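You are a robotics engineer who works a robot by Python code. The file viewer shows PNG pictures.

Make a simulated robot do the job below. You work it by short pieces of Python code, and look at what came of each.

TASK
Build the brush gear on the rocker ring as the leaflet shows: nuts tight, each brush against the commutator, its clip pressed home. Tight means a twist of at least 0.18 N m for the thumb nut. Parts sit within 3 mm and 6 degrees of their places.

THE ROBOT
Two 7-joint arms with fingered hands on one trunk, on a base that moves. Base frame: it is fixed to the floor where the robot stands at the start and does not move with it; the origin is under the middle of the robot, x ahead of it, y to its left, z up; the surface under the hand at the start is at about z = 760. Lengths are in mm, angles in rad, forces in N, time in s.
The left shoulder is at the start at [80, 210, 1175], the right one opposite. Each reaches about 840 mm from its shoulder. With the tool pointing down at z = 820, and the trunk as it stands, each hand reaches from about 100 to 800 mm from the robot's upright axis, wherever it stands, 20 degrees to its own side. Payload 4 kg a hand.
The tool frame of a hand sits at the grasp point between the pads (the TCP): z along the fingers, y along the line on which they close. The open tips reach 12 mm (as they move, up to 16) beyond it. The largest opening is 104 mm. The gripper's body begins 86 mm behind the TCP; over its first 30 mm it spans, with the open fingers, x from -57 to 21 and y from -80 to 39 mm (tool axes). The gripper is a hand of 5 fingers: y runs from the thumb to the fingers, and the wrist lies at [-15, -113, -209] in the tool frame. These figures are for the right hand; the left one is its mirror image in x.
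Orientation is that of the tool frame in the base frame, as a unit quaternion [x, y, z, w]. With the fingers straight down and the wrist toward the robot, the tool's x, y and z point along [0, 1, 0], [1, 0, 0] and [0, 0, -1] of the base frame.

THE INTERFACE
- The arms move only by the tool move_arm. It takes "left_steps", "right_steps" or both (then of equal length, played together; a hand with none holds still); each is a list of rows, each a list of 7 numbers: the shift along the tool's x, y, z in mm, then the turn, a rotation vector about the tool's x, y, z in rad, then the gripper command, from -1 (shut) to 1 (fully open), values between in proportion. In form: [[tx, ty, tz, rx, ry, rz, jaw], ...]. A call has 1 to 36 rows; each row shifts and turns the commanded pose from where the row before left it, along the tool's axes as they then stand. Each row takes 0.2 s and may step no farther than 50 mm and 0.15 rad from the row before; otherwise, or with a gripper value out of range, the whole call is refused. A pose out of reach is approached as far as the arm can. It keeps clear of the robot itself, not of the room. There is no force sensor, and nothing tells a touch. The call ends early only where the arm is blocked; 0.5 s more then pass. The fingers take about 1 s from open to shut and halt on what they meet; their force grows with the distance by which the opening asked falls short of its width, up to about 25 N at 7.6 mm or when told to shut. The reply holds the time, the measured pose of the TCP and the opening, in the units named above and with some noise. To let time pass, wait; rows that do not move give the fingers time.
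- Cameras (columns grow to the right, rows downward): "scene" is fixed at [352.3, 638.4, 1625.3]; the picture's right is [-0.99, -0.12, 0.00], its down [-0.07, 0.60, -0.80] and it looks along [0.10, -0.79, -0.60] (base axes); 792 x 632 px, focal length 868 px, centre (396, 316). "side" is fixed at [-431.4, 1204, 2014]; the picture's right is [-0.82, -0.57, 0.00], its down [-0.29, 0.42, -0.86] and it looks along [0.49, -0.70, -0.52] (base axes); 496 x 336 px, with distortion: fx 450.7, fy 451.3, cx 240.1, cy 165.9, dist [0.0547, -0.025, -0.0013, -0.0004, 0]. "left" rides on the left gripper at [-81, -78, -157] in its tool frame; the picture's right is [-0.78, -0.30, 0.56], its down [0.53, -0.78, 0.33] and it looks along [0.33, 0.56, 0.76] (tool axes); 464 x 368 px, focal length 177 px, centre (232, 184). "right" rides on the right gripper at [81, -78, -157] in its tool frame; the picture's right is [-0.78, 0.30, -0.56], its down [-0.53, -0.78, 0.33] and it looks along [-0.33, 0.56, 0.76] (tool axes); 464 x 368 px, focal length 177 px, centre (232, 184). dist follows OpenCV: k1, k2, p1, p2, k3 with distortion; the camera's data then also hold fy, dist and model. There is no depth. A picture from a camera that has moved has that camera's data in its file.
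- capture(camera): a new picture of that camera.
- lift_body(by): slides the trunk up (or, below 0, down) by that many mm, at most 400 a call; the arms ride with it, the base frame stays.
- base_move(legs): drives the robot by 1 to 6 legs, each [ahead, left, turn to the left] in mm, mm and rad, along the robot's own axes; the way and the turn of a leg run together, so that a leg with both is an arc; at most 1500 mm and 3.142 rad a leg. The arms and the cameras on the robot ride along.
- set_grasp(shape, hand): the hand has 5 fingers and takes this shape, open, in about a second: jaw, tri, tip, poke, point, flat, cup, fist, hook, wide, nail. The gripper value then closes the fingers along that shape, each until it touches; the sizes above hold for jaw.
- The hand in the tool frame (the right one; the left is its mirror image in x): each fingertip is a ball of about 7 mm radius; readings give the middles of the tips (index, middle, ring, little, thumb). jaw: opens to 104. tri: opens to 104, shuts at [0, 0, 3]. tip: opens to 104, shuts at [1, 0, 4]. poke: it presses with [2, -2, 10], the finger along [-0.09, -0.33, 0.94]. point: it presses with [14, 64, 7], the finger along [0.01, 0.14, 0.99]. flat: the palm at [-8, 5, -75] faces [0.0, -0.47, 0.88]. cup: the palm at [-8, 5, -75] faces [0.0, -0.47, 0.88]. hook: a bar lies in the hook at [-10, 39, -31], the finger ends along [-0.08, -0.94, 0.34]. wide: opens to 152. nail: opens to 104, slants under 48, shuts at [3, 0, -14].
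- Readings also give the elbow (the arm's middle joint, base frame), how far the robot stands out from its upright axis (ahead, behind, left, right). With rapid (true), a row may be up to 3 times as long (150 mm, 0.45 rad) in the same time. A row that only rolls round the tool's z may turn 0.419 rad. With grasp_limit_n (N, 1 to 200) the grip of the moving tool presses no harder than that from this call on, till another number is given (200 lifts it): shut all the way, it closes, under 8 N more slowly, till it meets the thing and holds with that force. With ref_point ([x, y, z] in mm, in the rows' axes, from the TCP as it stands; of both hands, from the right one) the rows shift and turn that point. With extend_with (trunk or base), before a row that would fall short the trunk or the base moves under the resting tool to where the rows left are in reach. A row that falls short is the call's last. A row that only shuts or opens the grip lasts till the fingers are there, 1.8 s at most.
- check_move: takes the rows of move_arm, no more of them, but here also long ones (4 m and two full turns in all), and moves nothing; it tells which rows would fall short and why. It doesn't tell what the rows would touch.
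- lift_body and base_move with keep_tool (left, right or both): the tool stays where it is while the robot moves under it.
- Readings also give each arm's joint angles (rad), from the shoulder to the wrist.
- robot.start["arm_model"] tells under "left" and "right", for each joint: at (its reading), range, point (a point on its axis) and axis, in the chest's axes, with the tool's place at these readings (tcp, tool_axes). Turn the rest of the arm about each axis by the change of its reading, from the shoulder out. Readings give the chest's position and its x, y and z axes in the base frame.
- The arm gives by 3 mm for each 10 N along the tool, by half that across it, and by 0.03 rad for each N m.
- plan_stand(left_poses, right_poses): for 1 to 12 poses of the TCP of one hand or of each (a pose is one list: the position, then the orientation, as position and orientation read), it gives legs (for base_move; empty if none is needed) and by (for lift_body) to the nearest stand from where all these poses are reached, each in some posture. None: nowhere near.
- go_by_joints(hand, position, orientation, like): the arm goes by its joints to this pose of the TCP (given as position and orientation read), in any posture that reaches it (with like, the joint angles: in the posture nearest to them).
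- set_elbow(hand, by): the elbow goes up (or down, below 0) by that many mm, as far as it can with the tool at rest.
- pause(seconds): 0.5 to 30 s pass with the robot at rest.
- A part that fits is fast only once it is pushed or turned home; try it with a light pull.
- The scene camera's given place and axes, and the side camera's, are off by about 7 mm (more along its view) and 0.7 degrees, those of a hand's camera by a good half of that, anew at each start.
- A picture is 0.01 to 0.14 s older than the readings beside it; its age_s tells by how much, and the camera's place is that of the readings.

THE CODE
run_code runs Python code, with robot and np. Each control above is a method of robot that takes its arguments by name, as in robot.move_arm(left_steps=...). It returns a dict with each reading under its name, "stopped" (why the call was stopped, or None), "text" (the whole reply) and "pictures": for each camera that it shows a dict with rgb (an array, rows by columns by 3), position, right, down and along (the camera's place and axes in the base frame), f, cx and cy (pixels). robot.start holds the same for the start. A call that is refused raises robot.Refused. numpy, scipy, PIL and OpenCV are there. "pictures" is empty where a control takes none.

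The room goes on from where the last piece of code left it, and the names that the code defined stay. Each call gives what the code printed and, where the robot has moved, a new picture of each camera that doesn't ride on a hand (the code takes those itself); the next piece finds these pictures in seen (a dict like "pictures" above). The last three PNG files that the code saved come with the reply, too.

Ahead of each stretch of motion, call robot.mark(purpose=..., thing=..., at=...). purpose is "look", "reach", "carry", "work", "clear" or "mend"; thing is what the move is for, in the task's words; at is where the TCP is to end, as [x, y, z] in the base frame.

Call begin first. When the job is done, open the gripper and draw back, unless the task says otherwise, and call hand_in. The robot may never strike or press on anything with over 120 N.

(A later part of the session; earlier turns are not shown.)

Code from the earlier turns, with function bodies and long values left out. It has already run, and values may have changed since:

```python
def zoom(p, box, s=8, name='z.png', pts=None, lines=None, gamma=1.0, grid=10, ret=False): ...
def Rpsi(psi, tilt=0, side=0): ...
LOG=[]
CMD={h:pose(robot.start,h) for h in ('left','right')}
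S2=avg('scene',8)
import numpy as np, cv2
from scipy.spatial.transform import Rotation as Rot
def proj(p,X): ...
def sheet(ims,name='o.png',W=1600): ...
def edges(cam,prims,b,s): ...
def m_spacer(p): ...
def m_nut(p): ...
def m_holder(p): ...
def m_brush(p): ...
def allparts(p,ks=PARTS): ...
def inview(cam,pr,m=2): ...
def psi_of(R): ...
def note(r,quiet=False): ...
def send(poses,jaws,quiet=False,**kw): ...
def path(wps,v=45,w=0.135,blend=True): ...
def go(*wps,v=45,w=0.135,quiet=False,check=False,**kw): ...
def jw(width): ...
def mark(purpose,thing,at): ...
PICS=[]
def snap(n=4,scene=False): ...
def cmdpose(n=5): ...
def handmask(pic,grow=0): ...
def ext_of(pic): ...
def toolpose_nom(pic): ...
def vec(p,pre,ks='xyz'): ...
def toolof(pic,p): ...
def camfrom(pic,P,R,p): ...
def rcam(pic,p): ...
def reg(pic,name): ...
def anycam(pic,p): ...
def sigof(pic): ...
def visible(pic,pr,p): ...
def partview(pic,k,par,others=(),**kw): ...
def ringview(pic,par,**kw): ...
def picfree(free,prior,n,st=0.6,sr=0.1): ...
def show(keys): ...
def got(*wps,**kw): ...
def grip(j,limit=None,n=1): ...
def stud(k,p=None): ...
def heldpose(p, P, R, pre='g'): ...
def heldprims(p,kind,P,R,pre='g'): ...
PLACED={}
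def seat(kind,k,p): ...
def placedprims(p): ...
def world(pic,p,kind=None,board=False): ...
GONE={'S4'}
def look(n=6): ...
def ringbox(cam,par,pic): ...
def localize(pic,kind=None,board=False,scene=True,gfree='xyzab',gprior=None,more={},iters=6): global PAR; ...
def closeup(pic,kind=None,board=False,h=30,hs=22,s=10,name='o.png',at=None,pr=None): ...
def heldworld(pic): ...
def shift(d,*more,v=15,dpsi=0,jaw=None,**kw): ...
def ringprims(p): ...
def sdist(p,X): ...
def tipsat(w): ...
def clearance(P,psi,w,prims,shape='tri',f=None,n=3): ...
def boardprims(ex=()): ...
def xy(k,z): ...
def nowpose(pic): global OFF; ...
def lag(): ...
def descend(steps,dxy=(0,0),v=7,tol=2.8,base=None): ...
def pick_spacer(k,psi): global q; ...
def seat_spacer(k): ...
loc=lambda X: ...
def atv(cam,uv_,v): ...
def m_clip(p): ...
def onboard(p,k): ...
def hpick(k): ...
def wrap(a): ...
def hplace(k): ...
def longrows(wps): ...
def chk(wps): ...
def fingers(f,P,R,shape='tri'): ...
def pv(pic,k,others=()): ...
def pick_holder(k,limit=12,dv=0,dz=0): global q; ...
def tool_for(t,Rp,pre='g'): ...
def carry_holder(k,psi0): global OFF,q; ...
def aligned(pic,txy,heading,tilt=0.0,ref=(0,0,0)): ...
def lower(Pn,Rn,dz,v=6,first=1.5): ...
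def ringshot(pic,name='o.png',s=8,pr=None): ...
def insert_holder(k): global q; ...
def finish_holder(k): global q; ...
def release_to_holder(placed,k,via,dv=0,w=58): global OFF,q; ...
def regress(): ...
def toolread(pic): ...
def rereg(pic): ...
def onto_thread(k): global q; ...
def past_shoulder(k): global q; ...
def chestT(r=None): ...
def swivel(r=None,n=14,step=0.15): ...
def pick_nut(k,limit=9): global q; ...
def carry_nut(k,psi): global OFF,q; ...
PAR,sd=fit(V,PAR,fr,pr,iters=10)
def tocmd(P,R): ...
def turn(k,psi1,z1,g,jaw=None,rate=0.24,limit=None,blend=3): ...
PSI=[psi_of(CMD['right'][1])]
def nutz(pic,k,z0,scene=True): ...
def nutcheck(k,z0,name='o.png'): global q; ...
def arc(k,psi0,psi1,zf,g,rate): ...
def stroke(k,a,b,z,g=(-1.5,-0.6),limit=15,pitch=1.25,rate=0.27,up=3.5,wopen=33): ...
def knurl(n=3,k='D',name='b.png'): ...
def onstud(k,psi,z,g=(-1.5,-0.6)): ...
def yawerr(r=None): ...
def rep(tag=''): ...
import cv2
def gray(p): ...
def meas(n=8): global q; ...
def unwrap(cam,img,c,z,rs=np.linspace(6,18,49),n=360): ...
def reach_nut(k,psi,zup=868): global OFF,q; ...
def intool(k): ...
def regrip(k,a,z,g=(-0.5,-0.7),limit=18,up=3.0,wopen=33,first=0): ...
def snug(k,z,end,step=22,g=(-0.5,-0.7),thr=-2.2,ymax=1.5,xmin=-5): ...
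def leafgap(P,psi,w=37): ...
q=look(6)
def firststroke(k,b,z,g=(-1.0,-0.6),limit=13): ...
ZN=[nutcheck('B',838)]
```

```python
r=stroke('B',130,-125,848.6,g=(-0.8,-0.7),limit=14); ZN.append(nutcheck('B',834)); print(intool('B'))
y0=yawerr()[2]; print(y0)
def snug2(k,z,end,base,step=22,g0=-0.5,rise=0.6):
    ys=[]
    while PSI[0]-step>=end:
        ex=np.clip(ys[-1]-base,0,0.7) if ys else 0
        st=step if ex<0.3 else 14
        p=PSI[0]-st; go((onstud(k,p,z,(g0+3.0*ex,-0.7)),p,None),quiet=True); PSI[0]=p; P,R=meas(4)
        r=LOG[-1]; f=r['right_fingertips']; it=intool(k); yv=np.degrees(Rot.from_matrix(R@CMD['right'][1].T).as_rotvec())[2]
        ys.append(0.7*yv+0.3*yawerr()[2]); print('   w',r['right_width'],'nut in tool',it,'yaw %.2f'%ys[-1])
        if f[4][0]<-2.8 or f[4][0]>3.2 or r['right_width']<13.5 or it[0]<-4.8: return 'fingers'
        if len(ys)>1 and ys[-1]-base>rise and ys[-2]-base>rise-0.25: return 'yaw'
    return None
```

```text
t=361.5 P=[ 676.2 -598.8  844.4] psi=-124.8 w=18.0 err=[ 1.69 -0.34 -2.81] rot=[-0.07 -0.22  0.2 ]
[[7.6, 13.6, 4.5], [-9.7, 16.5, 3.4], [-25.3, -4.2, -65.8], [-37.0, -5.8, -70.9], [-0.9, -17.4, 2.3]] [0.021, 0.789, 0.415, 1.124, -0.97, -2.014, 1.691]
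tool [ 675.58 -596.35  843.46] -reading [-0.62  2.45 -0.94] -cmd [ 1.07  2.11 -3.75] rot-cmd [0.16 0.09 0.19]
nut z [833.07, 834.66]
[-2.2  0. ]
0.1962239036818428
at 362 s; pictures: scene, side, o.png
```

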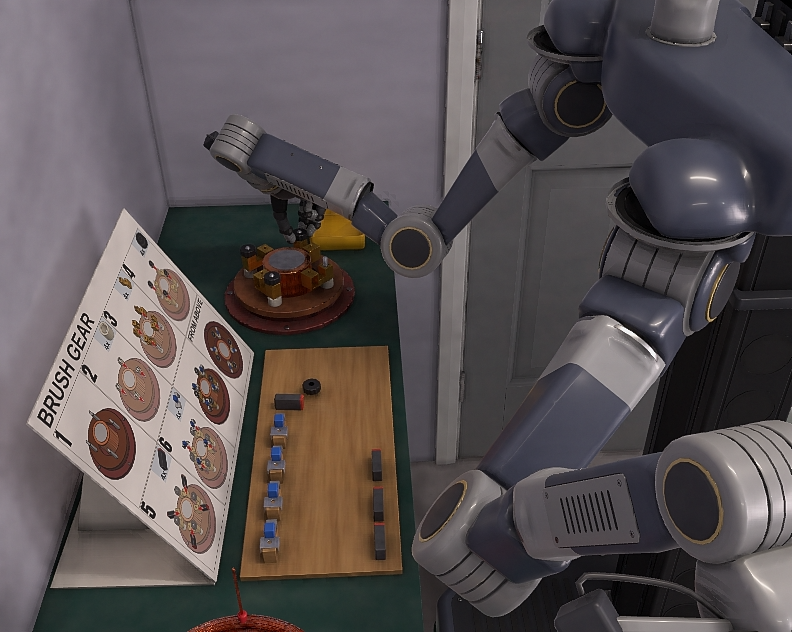

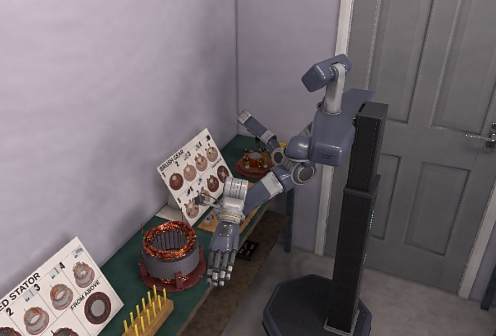

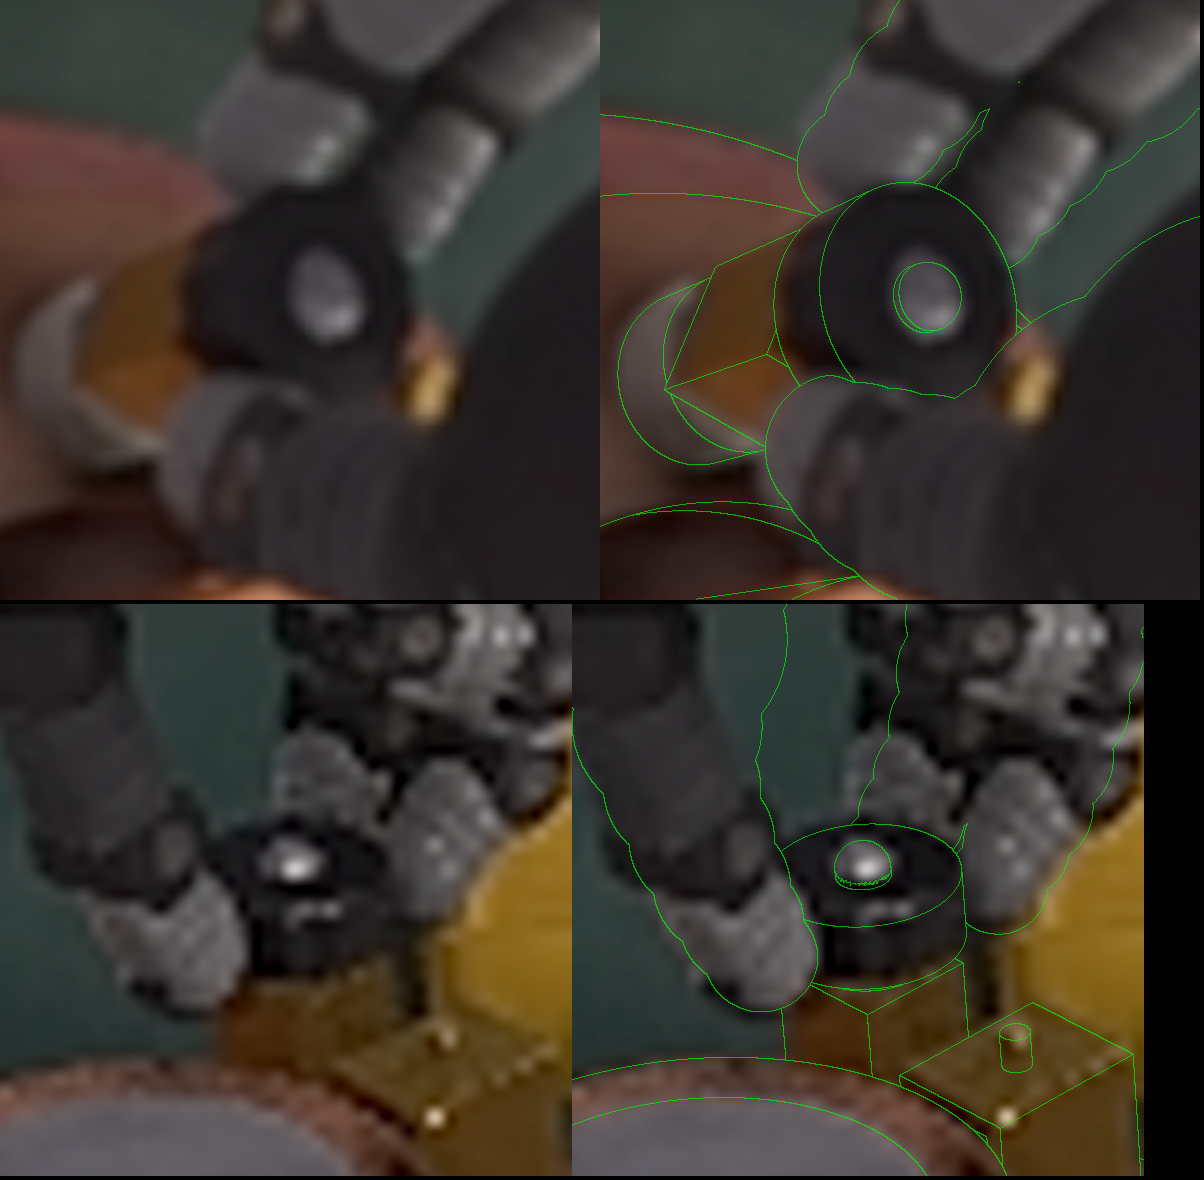

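```python
regrip('B',130,849.2,first=50)
P,R=meas(4); base=0.7*np.degrees(Rot.from_matrix(R@CMD['right'][1].T).as_rotvec())[2]+0.3*yawerr()[2]; base=(base+y0+0.1)/2; print('base',base)
why=snug2('B',848.9,-125,base); print(why)
closeup(q)
```

```text
psi 80.0 rot err [ 0.16  0.56 -0.21] lag [ 0.3 -1.5 -4.5] w 19.7 tips [[9.3, 15.3, 4.0], [-10.0, 16.4, 4.1], [0.9, -18.3, 2.8]] j [1.131, 0.942, -0.881, 1.07, 1.342, -1.728, -1.485]
t 368.0 psi 80.0 vision rot [ 0.15  0.3  -0.02] read yaw -0.21 off tool [-1.43 -0.05  4.92] tips [[9.3, 15.3, 4.0], [-10.0, 16.4, 4.1], [0.9, -18.3, 2.8]]
base 0.10873515909579323
t 369.1 psi 58.0 vision rot [0.02 0.1  0.26] read yaw -0.05 off tool [-0.65  0.2   4.63] tips [[9.3, 15.3, 4.0], [-10.0, 16.4, 4.1], [0.9, -18.3, 2.8]]
   w 19.0 nut in tool [-0.   0.4] yaw 0.17
t 370.2 psi 36.0 vision rot [ 0.23 -0.14  0.18] read yaw -0.00 off tool [0.73 0.29 4.23] tips [[9.2, 13.8, 2.5], [-8.2, 16.6, 3.9], [-1.1, -19.3, 2.6]]
   w 19.0 nut in tool [-0.7 -0.1] yaw 0.12
t 371.2 psi 14.0 vision rot [0.15 0.   0.39] read yaw 0.22 off tool [ 1.25 -0.12  4.23] tips [[8.1, 13.8, 3.2], [-8.3, 16.0, 3.0], [-1.1, -18.6, 2.8]]
   w 19.3 nut in tool [-1.1 -0.3] yaw 0.34
t 372.1 psi -8.0 vision rot [ 0.32 -0.17  0.22] read yaw 0.13 off tool [ 1.85 -0.71  4.03] tips [[8.1, 13.8, 3.2], [-7.4, 16.2, 4.1], [-1.1, -18.6, 2.8]]
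   w 19.3 nut in tool [-1.  -0.3] yaw 0.20
t 373.1 psi -30.0 vision rot [0.49 0.12 0.44] read yaw 0.41 off tool [ 1.91 -1.37  3.69] tips [[8.1, 13.8, 3.2], [-7.2, 17.2, 3.8], [-0.7, -18.0, 3.1]]
   w 19.3 nut in tool [-1.6 -0.2] yaw 0.43
t 373.9 psi -44.0 vision rot [ 0.37 -0.22  0.33] read yaw 0.31 off tool [ 2.41 -1.83  3.72] tips [[8.2, 15.0, 3.2], [-7.2, 17.2, 3.8], [-0.7, -18.0, 3.1]]
   w 19.2 nut in tool [-1.6 -0.1] yaw 0.33
t 375.0 psi -66.0 vision rot [ 0.1  -0.11  0.29] read yaw 0.13 off tool [ 1.72 -2.27  3.78] tips [[8.2, 15.0, 3.2], [-7.2, 17.2, 3.8], [0.6, -17.8, 3.2]]
   w 19.3 nut in tool [-1.7 -0.1] yaw 0.24
t 375.9 psi -88.0 vision rot [0.08 0.26 0.56] read yaw 0.52 off tool [ 1.97 -2.99  4.05] tips [[8.1, 14.1, 2.2], [-9.4, 17.7, 3.3], [-2.3, -18.3, 2.2]]
   w 19.7 nut in tool [-2.8  0.4] yaw 0.55
t 376.6 psi -102.0 vision rot [-0.03 -0.03  0.47] read yaw 0.52 off tool [ 1.53 -3.17  3.96] tips [[8.1, 14.1, 2.2], [-8.4, 17.7, 3.8], [-0.7, -18.2, 2.9]]
   w 18.8 nut in tool [-1.9  0.6] yaw 0.48
t 377.4 psi -116.0 vision rot [0.11 0.3  0.69] read yaw 0.82 off tool [ 1.01 -3.2   4.04] tips [[8.1, 14.1, 2.2], [-8.4, 17.7, 3.8], [-0.5, -18.7, 2.1]]
   w 18.8 nut in tool [-1.9  0.7] yaw 0.73
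yaw
at 377 s; pictures: scene, side, o.png
```

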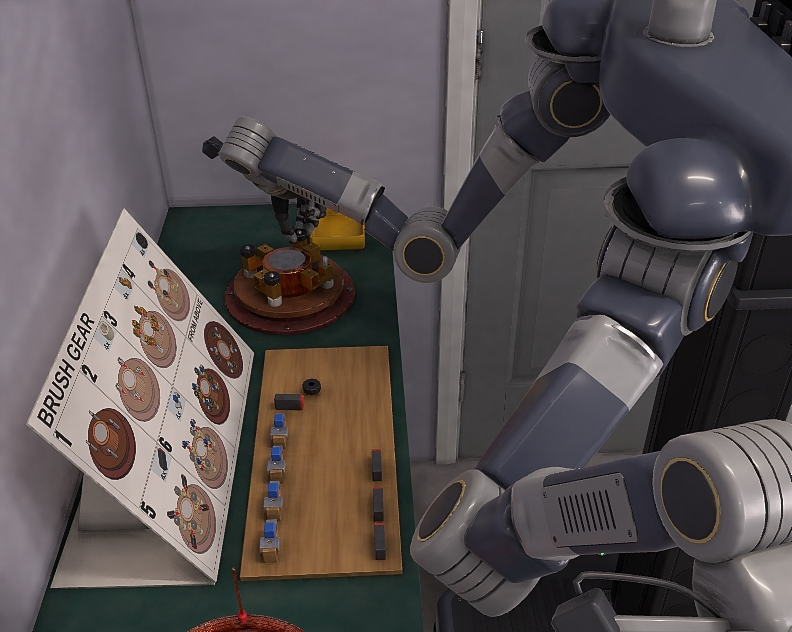

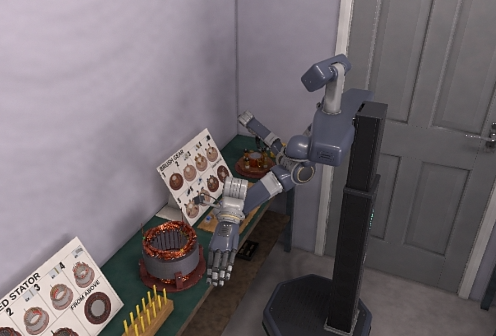

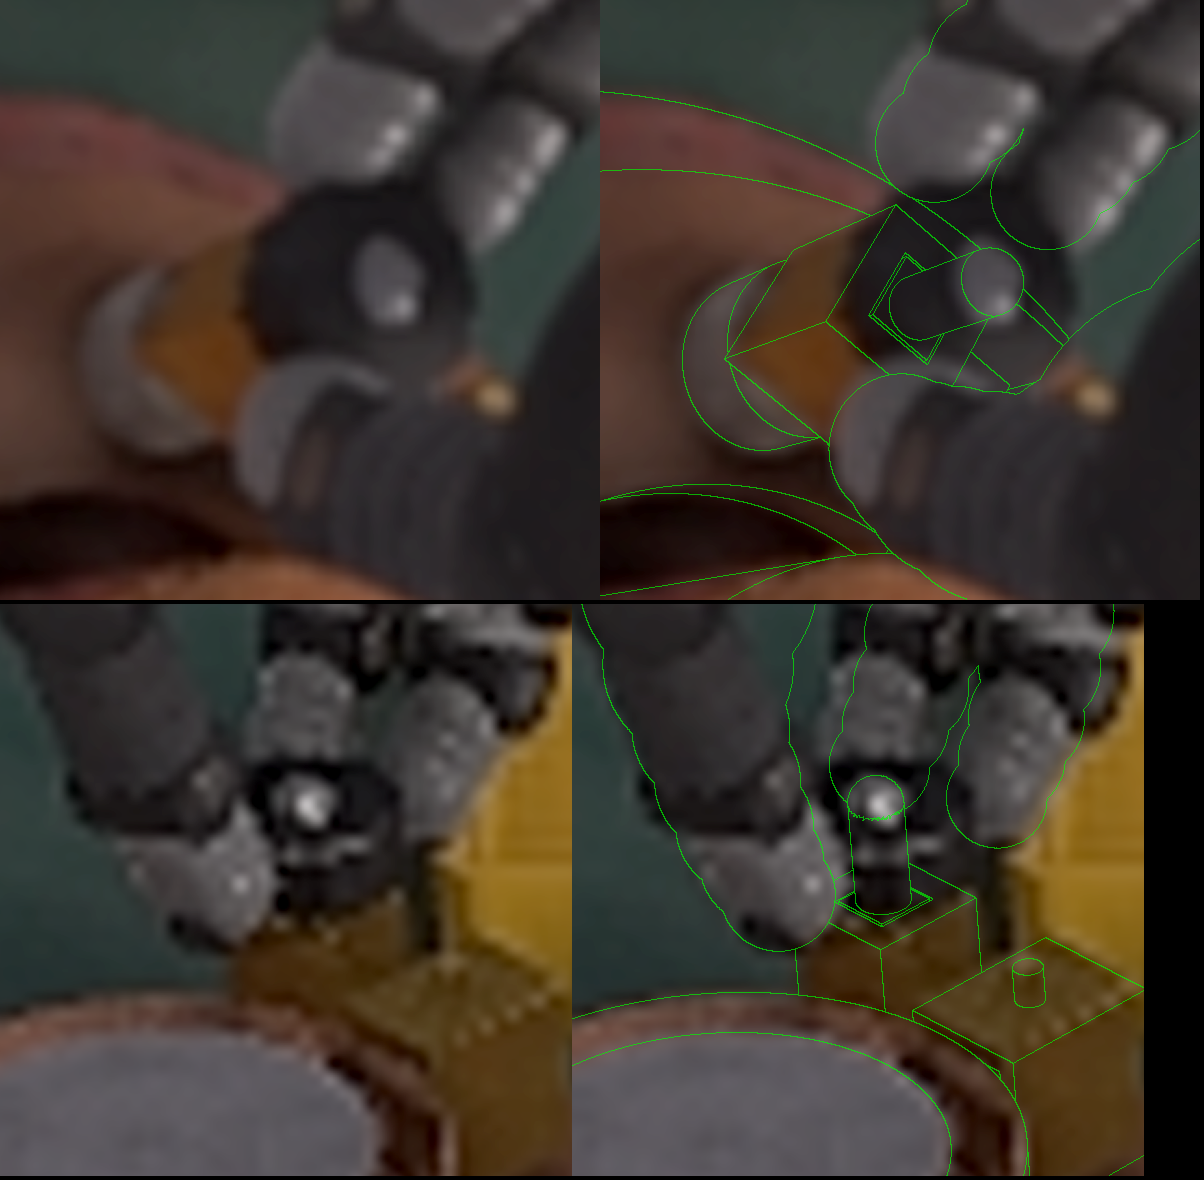

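```python
print(chk([(onstud('B',p,848.9),p) for p in (-127,-138)]))
for p in (-127,-138):
    go((onstud('B',p,848.8,(1.3,-0.5)),p,None),quiet=True); PSI[0]=p; meas(6); print('   w',LOG[-1]['right_width'],intool('B'),LOG[-1]['right_joint angles'])
    f=LOG[-1]['right_fingertips']
    if abs(f[4][0])>3: break
knurl(4,'B')
```

```text
every row is in reach
t 378.3 psi -127.0 vision rot [-0.05 -0.15  0.49] read yaw 0.42 off tool [ 2.89 -3.09  4.03] tips [[8.1, 14.1, 2.2], [-8.4, 17.7, 3.8], [5.3, -14.6, 2.3]]
   w 18.4 [-3.4  1. ] [-0.01, 0.805, 0.476, 1.119, -1.018, -2.005, 1.705]
at 378 s; pictures: scene, side, b.png
```

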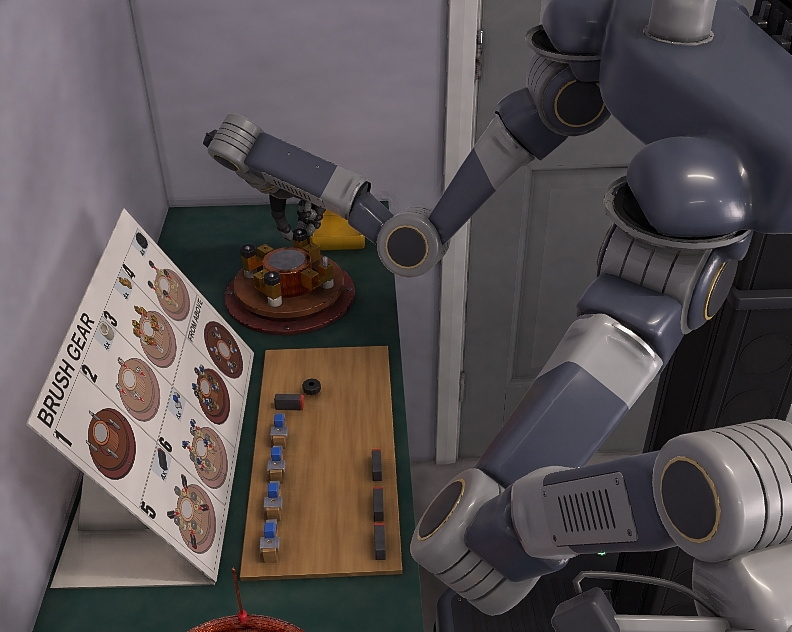

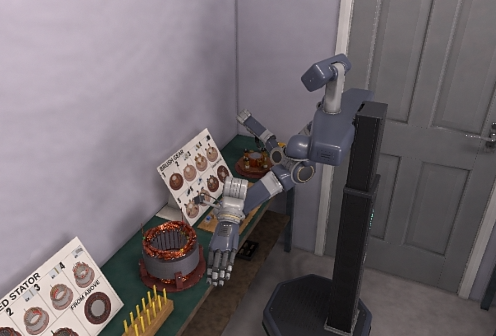

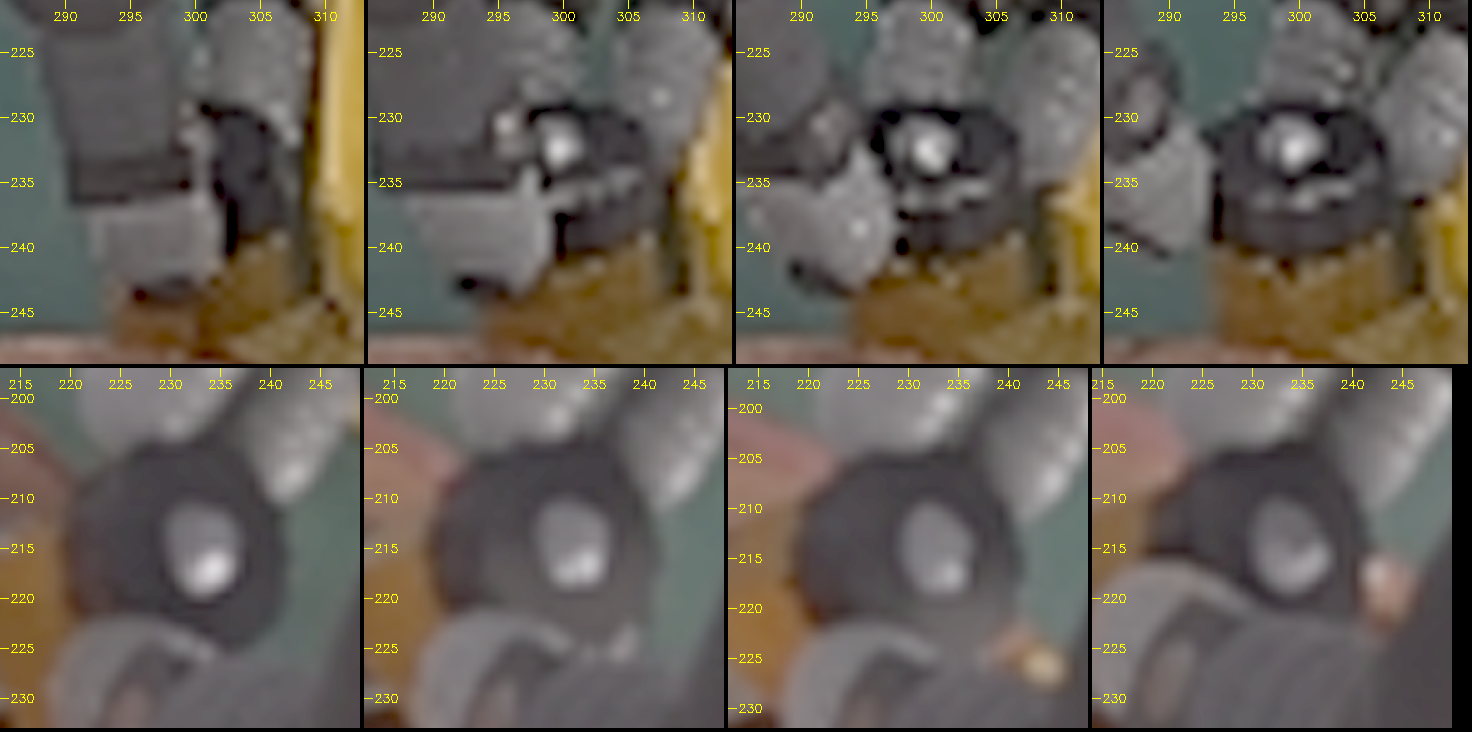

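```python
grip(jw(33)); meas(10); kb0=q
def flick(k,a,b,z,limit=22,g=(-0.3,-0.7),g1=(0.5,-0.7),wopen=33):
    jo=jw(wopen); ps=[];js=[]
    if abs(a-PSI[0])>1:
        d=np.radians(a-PSI[0]); n=int(np.ceil(abs(d)/0.14)); P0=CMD['right'][0]; T=onstud(k,a,z,g)
        for i in range(1,n+1): ps.append((P0+(T-P0)*i/n,Rpsi(PSI[0]+(a-PSI[0])*i/n))); js.append(jo)
    else: ps.append((onstud(k,a,z,g),Rpsi(a))); js.append(jo)
    ps.append(ps[-1]); js.append(-1)
    n=int(np.ceil(np.radians(a-b)/0.35))
    for i in range(1,n+1):
        t=i/n; p=a+(b-a)*t; ps.append((onstud(k,p,z,tuple(np.array(g)*(1-t)+np.array(g1)*t)),Rpsi(p))); js.append(-1)
    ps.append(ps[-1]); js.append(jo)
    r=send(ps,js,grasp_limit_n=limit); PSI[0]=b; return r
flick('B',-89,-127,848.8)
meas(10); kb1=q
c=proj(anycam(S2,PAR),stud('B')+[0,0,840]).astype(int)
ims=[zoom(x['scene'],(c[0]-12,c[1]-12,c[0]+12,c[1]+12),24,ret=True,gamma=.5,grid=5) for x in (kb0,kb1)]
sheet(ims,'b.png')
```

```text
t=379.8 P=[ 674.8 -598.   846.6] psi=-126.6 w=32.7 err=[ 1.9  -0.93 -2.2 ] rot=[-0.22 -0.29  0.38]
t 379.8 psi -127.0 vision rot [-0.07  0.01  0.34] read yaw 0.38 off tool [ 0.84 -2.54  3.14] tips [[8.4, 22.7, 4.3], [-9.1, 23.7, 4.7], [0.1, -24.0, 2.8]]
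t=384.0 P=[ 674.9 -598.3  844.6] psi=-126.5 w=32.1 err=[ 1.49 -0.59 -4.2 ] rot=[-0.18  0.18  0.53]
t 384.0 psi -127.0 vision rot [-0.03  0.38  0.54] read yaw 0.53 off tool [ 0.72 -2.15  4.61] tips [[9.4, 24.1, 4.5], [-9.1, 23.7, 4.7], [0.1, -24.0, 2.8]]
at 384 s; pictures: scene, side, b.png
```

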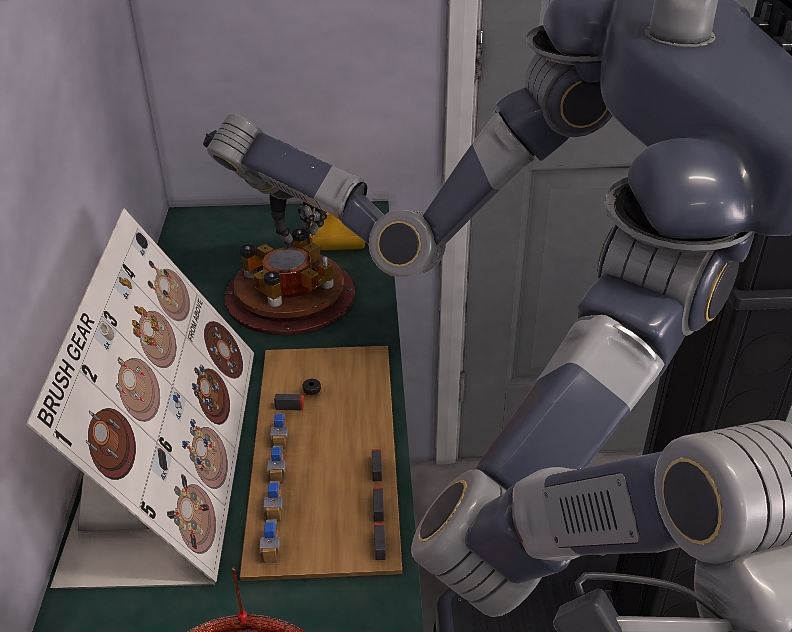

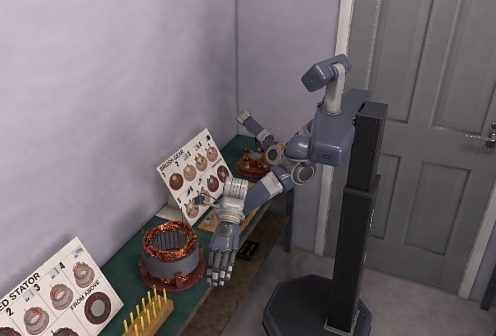

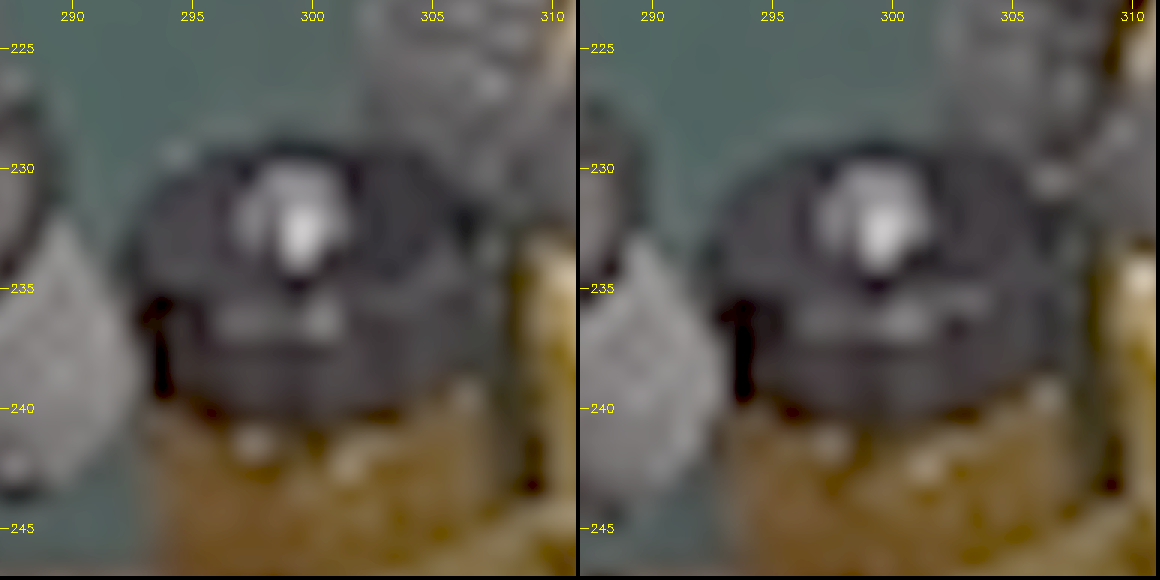

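```python
named=[x for x in PICS if 'name' in x and 'scene' in x]
sel=[x for x in named if x['reading']['t']>323 and psi_of(x['cmd'][1])<-100]
print([(x['name'],x['reading']['t'],round(psi_of(x['cmd'][1]))) for x in sel])
ims=[]
for x in sel:
    a=zoom(x['scene'],(291,227,309,244),20,ret=True,gamma=1,grid=0).astype(float).mean(-1)
    a=np.clip((a-10)/60,0,1)**.7*255; a=np.repeat(a[...,None],3,-1).astype(np.uint8); a=np.ascontiguousarray(a)
    cv2.putText(a,'%s %d'%(x['reading']['t'],round(psi_of(x['cmd'][1]))),(5,20),0,.6,(255,255,0),2); ims.append(a)
sheet(ims,'b.png',W=1830)
print(nutz(q,'B',834), nutz(kb0,'B',834))
```

```text
[('q105', 324.0, -125), ('q106', 333.4, -125), ('q107', 342.8, -125), ('q108', 352.0, -125), ('q109', 361.5, -125), ('q119', 376.6, -102), ('q120', 377.4, -116), ('q121', 378.3, -127), ('q122', 379.8, -127), ('q123', 384.0, -127)]
[832.11, 833.74] [832.44, 833.98]
at 384 s; pictures: b.png
```

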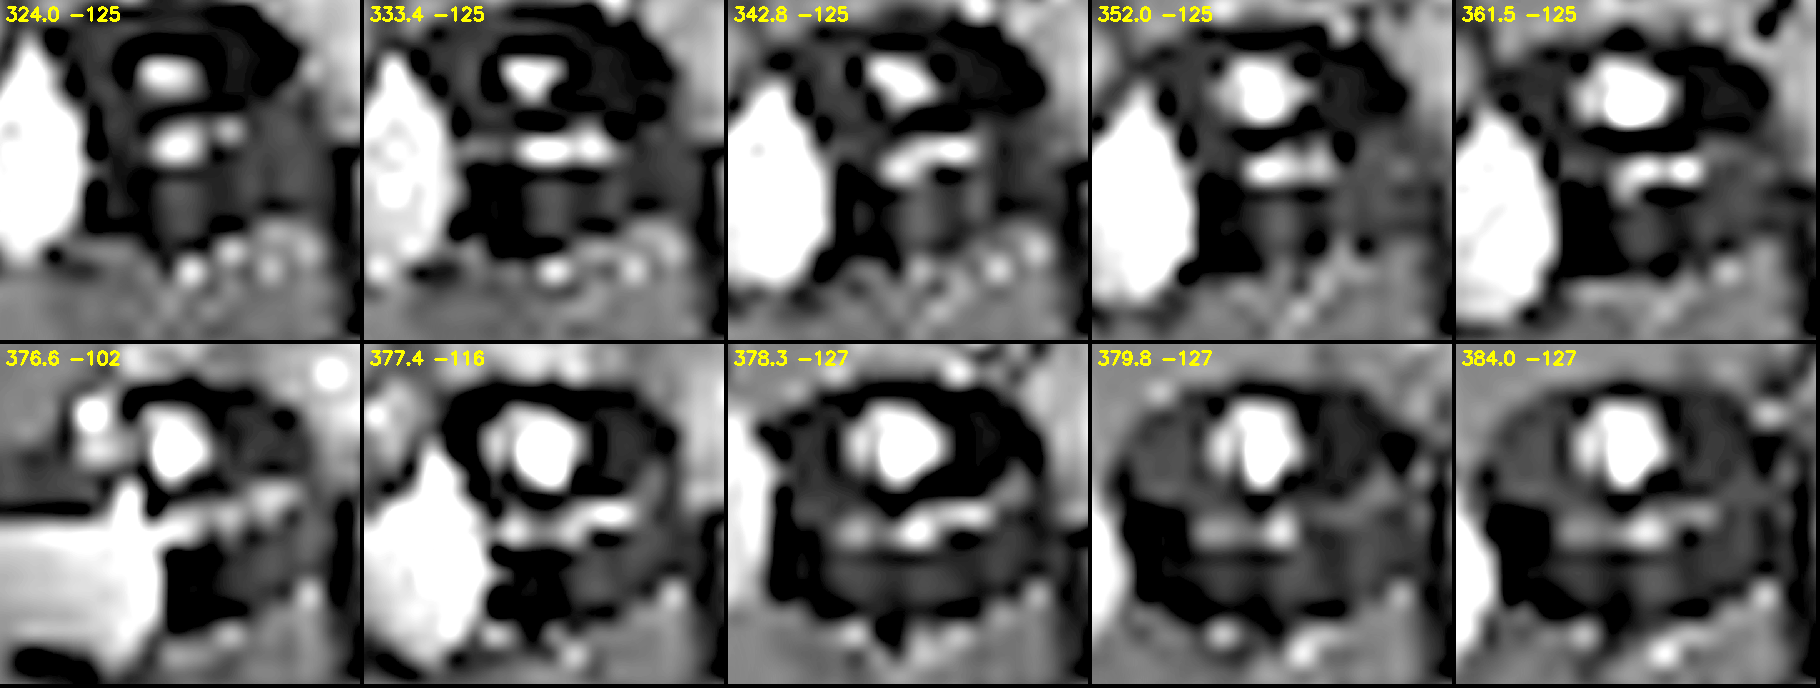

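```python
def ribs(pics,k,name='b.png',lo=10,hi=70):
    c=proj(anycam(S2,PAR),stud(k)+[0,0,840]); ims=[]
    for x in pics:
        a=zoom(x['scene'],(int(c[0])-9,int(c[1])-8,int(c[0])+10,int(c[1])+9),20,ret=True,gamma=1,grid=0).astype(float).mean(-1)
        a=np.clip((a-lo)/(hi-lo),0,1)**.7*255; a=np.ascontiguousarray(np.repeat(a[...,None],3,-1).astype(np.uint8))
        for xx in range(0,380,20): cv2.line(a,(xx,325),(xx,339),(255,255,0) if xx%100 else (255,0,0),1)
        cv2.putText(a,'%s %d'%(x['reading']['t'],round(psi_of(x['cmd'][1]))),(5,20),0,.6,(255,255,0),2); ims.append(a)
    sheet(ims,name,W=1930)
grip(-1,20); meas(10); k0=q
go((onstud('B',-139,848.8,(0.0,-0.7)),-139,None),quiet=True); PSI[0]=-139
meas(10); k1=q; print(intool('B'),LOG[-1]['right_width'])
grip(jw(33)); meas(10); k2=q
ribs([kb1,k0,k1,k2],'B')
```

```text
t=385.1 P=[ 675.  -599.2  843.7] psi=-126.5 w=17.6 err=[ 1.59 -1.49 -5.1 ] rot=[-0.18  0.18  0.53]
t 385.1 psi -127.0 vision rot [0.02 0.35 0.5 ] read yaw 0.53 off tool [ 1.16 -2.13  5.01] tips [[8.4, 12.3, 4.3], [-9.0, 15.5, 4.5], [0.3, -18.6, 2.3]]
t 386.0 psi -139.0 vision rot [-0.14  0.25  0.75] read yaw 0.74 off tool [ 1.71 -2.36  4.41] tips [[9.1, 10.7, 4.6], [-8.9, 17.6, 3.8], [-0.3, -17.3, 3.6]]
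[-3.8  0.2] 15.5
t=387.5 P=[ 675.4 -599.8  844.5] psi=-138.7 w=33.8 err=[ 1.86 -1.78 -4.3 ] rot=[0.25 0.27 0.33]
t 387.5 psi -139.0 vision rot [0.38 0.27 0.21] read yaw 0.33 off tool [ 0.09 -2.07  3.96] tips [[9.7, 24.7, 4.0], [-7.6, 24.6, 3.6], [-0.5, -23.8, 2.9]]
at 388 s; pictures: scene, side, b.png
```

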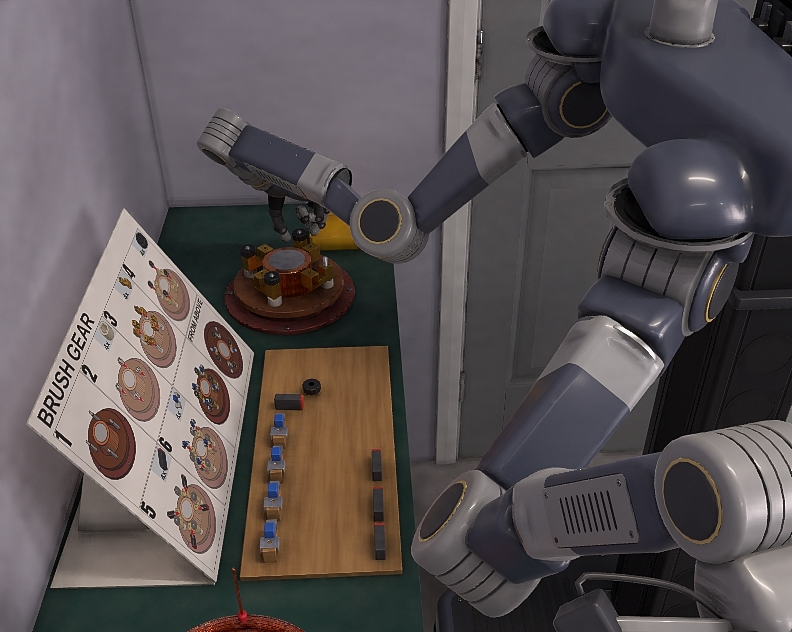

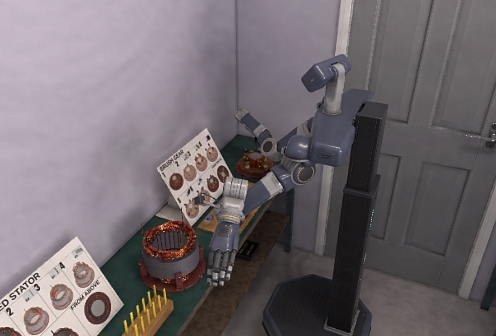

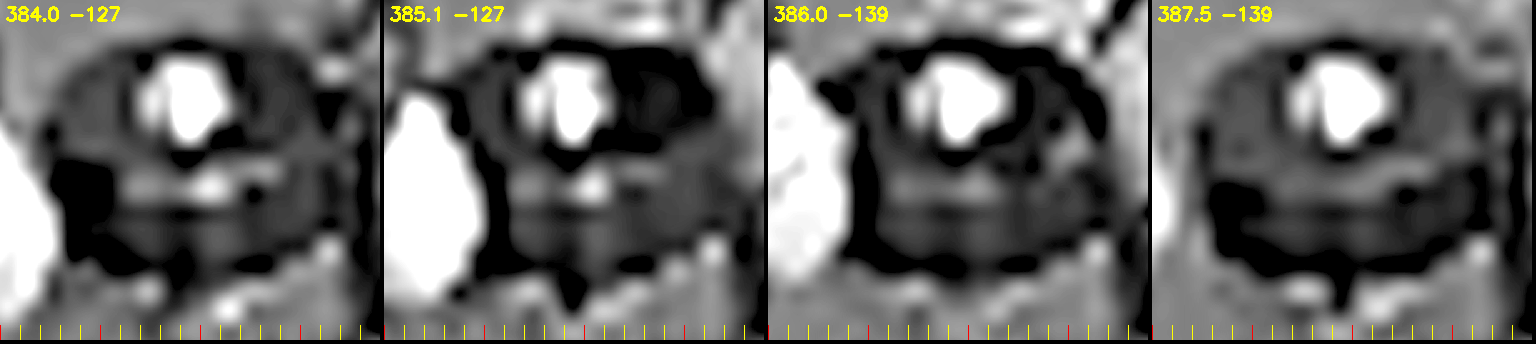

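```python
def resync():
    Pq,Rq,fq,sd,nn=cmdpose(5); print('resync',np.round(Pq-CMD['right'][0],2),np.round(np.degrees(Rot.from_matrix(Rq@CMD['right'][1].T).as_rotvec()),2),round(sd,2),nn)
    if sd<0.6 and nn>=10: CMD['right']=(Pq,Rq)
resync()
PLACED[('N','B')]=1; PAR['NBdz']=1.3
for psi in (-20,-10,0,10,20): print(psi,clearance(xy('N2',782.2),psi,37,boardprims(['N2']),n=2))
reach_nut('N2',0,zup=870)
print(LOG[-1]['right_joint angles'],LOG[-1]['right_elbow'])
closeup(q,board=True)
```

```text
resync [ 1.41 -0.84 -4.02] [ 0.   -0.02  0.35] 0.24 14
-20 [(25.0, 'B4body'), (28.8, 'B4red')]
-10 [(20.3, 'B4body'), (24.8, 'B4red')]
0 [(15.1, 'B4body'), (20.5, 'B4red')]
10 [(9.2, 'B4body'), (16.0, 'B4red')]
20 [(3.6, 'B4body'), (11.4, 'B4red')]
t=392.3 P=[ 593.4 -286.5  793.4] psi=-0.3 w=36.9 err=[ 0.2   0.49 -0.9 ] rot=[-0.08 -0.08 -0.32]
tool [ 592.79 -286.93  793.58] -reading [-0.61 -0.43  0.18] -cmd [-0.41  0.05 -0.72] rot-cmd [ 0.17  0.02 -0.23]
[-1.112, 0.093, 0.695, 1.869, -0.398, -1.382, 0.536] [248.7, -445.2, 877.9]
at 392 s; pictures: scene, side, o.png
```

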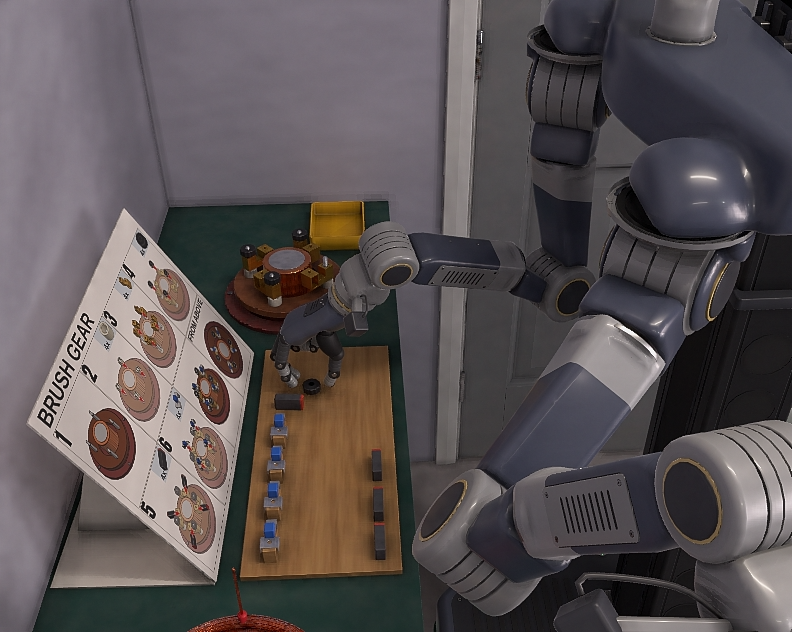

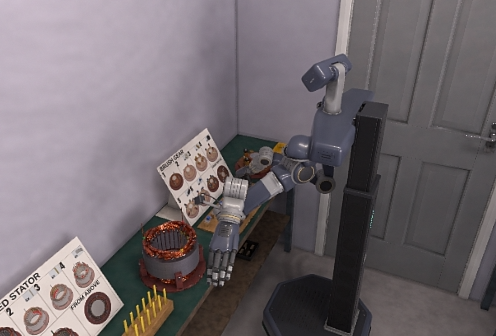

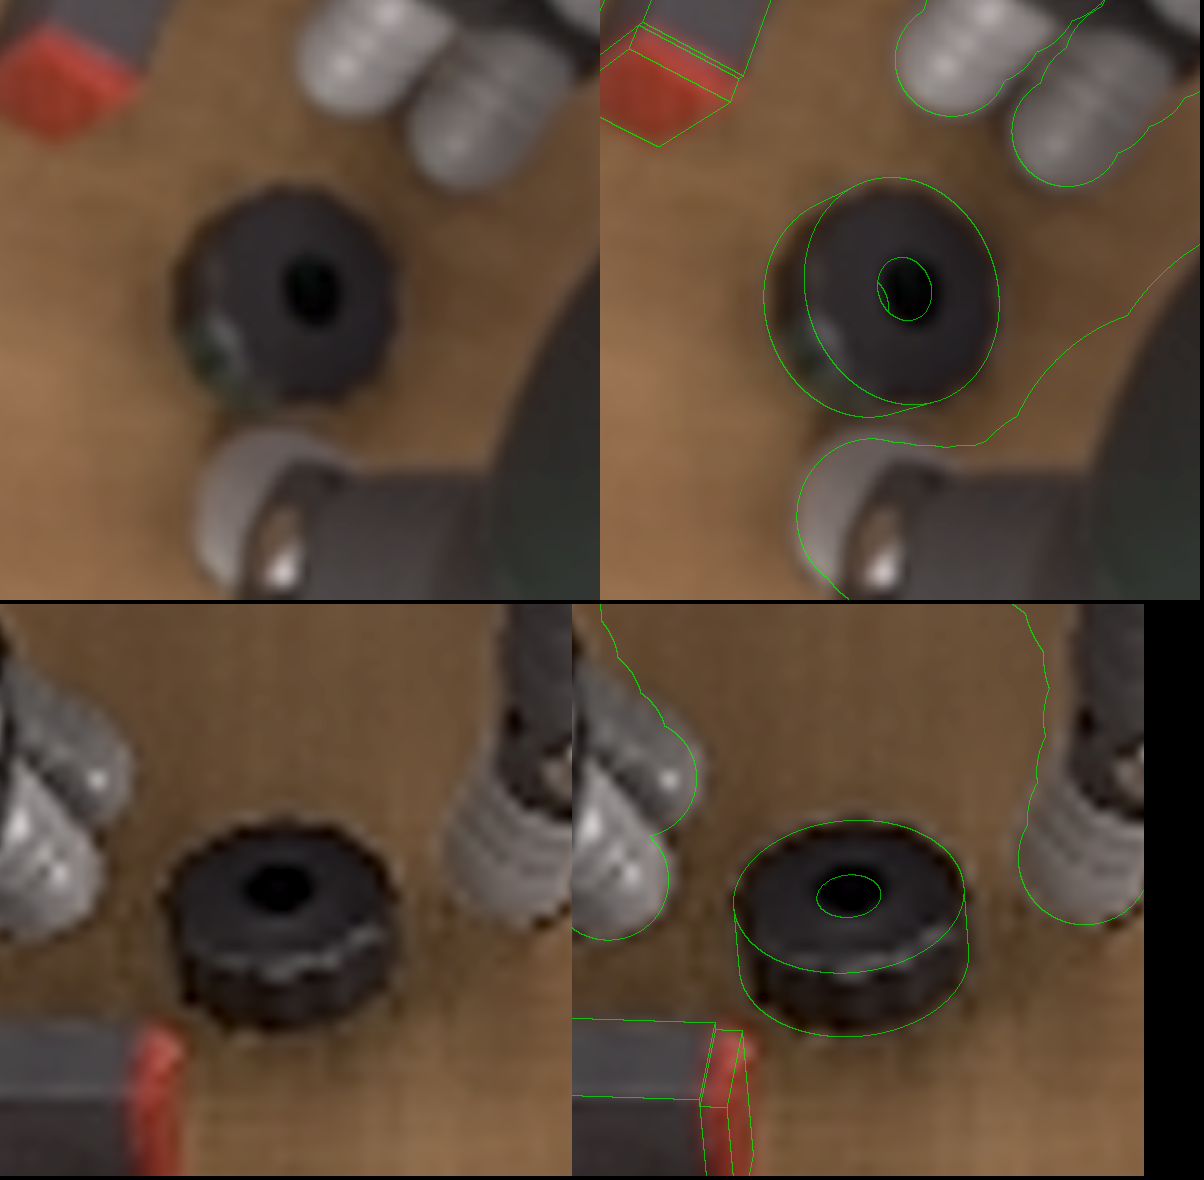

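```python
P,R=nowpose(q); T=xy('N2',783.0)+R@[-0.6,0,0]; R0_=CMD['right'][1]
got((T+[0,0,7],R0_,None,5),(T,R0_,None,7))
r=grip(-1,9); print(r['right_fingertips'])
GONE.add('N2'); q=look(6); P,R=localize(q,board=True)
t=R.T@(xy('N2',PAR['zbd'])-P); PAR.update(gx=-1,gy=0,gz=t[2],ga=0,gb=0,gc=0); print('expected',t)
localize(q,'N',board=True,scene=True,gfree='xy')
closeup(q,'N',board=True,name='b.png')
assert abs(PAR['gx'])<4 and abs(PAR['gy'])<4 and q['reading']['right_width']>16
PAR['gz']+=1.2
carry_nut('C',135)
PAR['gz']-=1.2
localize(q,'N',scene=True,gfree='xyzab',gprior=dict(z=1.5))
closeup(q,'N')
```

```text
t=393.1 P=[ 594.9 -285.2  783. ] psi=0.2 w=36.9 err=[ 0.99  0.74 -0.72] rot=[-0.24  0.08  0.16]
t=394.6 P=[ 594.8 -285.2  782.5] psi=0.2 w=20.8 err=[ 0.89  0.74 -1.22] rot=[-0.24  0.08  0.16]
[[10.0, 16.4, 3.5], [-7.4, 16.8, 4.3], [-25.5, -6.9, -60.1], [-36.2, -7.5, -65.1], [0.1, -18.3, 3.5]]
tool [ 593.31 -286.37  783.26] -reading [-1.49 -1.17  0.76] -cmd [-0.61 -0.43 -0.45] rot-cmd [0.06 0.15 0.1 ]
expected [ 1.07  0.23 12.53]
tool [ 593.09 -286.54  783.44] -reading [-1.71 -1.34  0.94] -cmd [-0.83 -0.6  -0.27] rot-cmd [0.13 0.19 0.11]
held in tool [ 0.62  1.22 12.53] [0 0 0] world [ 594.26 -285.89  770.92] up [ 0.19 -0.13] u-heading 0.1
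t=400.3 P=[ 615.8 -524.4  866. ] psi=134.8 w=18.3 err=[ 0.27 -1.46 -2.32] rot=[-0.04  0.11 -0.23]
[[8.2, 16.6, 3.4], [-9.2, 16.3, 3.8], [-25.2, -5.2, -66.2], [-36.7, -4.5, -69.7], [-0.9, -17.4, 3.6]] [1.025, 1.134, -1.274, 1.175, 1.641, -1.96, -1.981]
tool [ 616.25 -522.82  867.42] -reading [0.45 1.58 1.42] -cmd [ 0.72  0.12 -0.9 ] rot-cmd [ 0.17 -0.09 -0.18]
held in tool [-0.54  0.78 12.21] [0.12 0.69 0.  ] world [ 616.1  -521.84  855.21] up [-0.49  0.4 ] u-heading 134.8
at 400 s; pictures: scene, side, b.png, o.png
```

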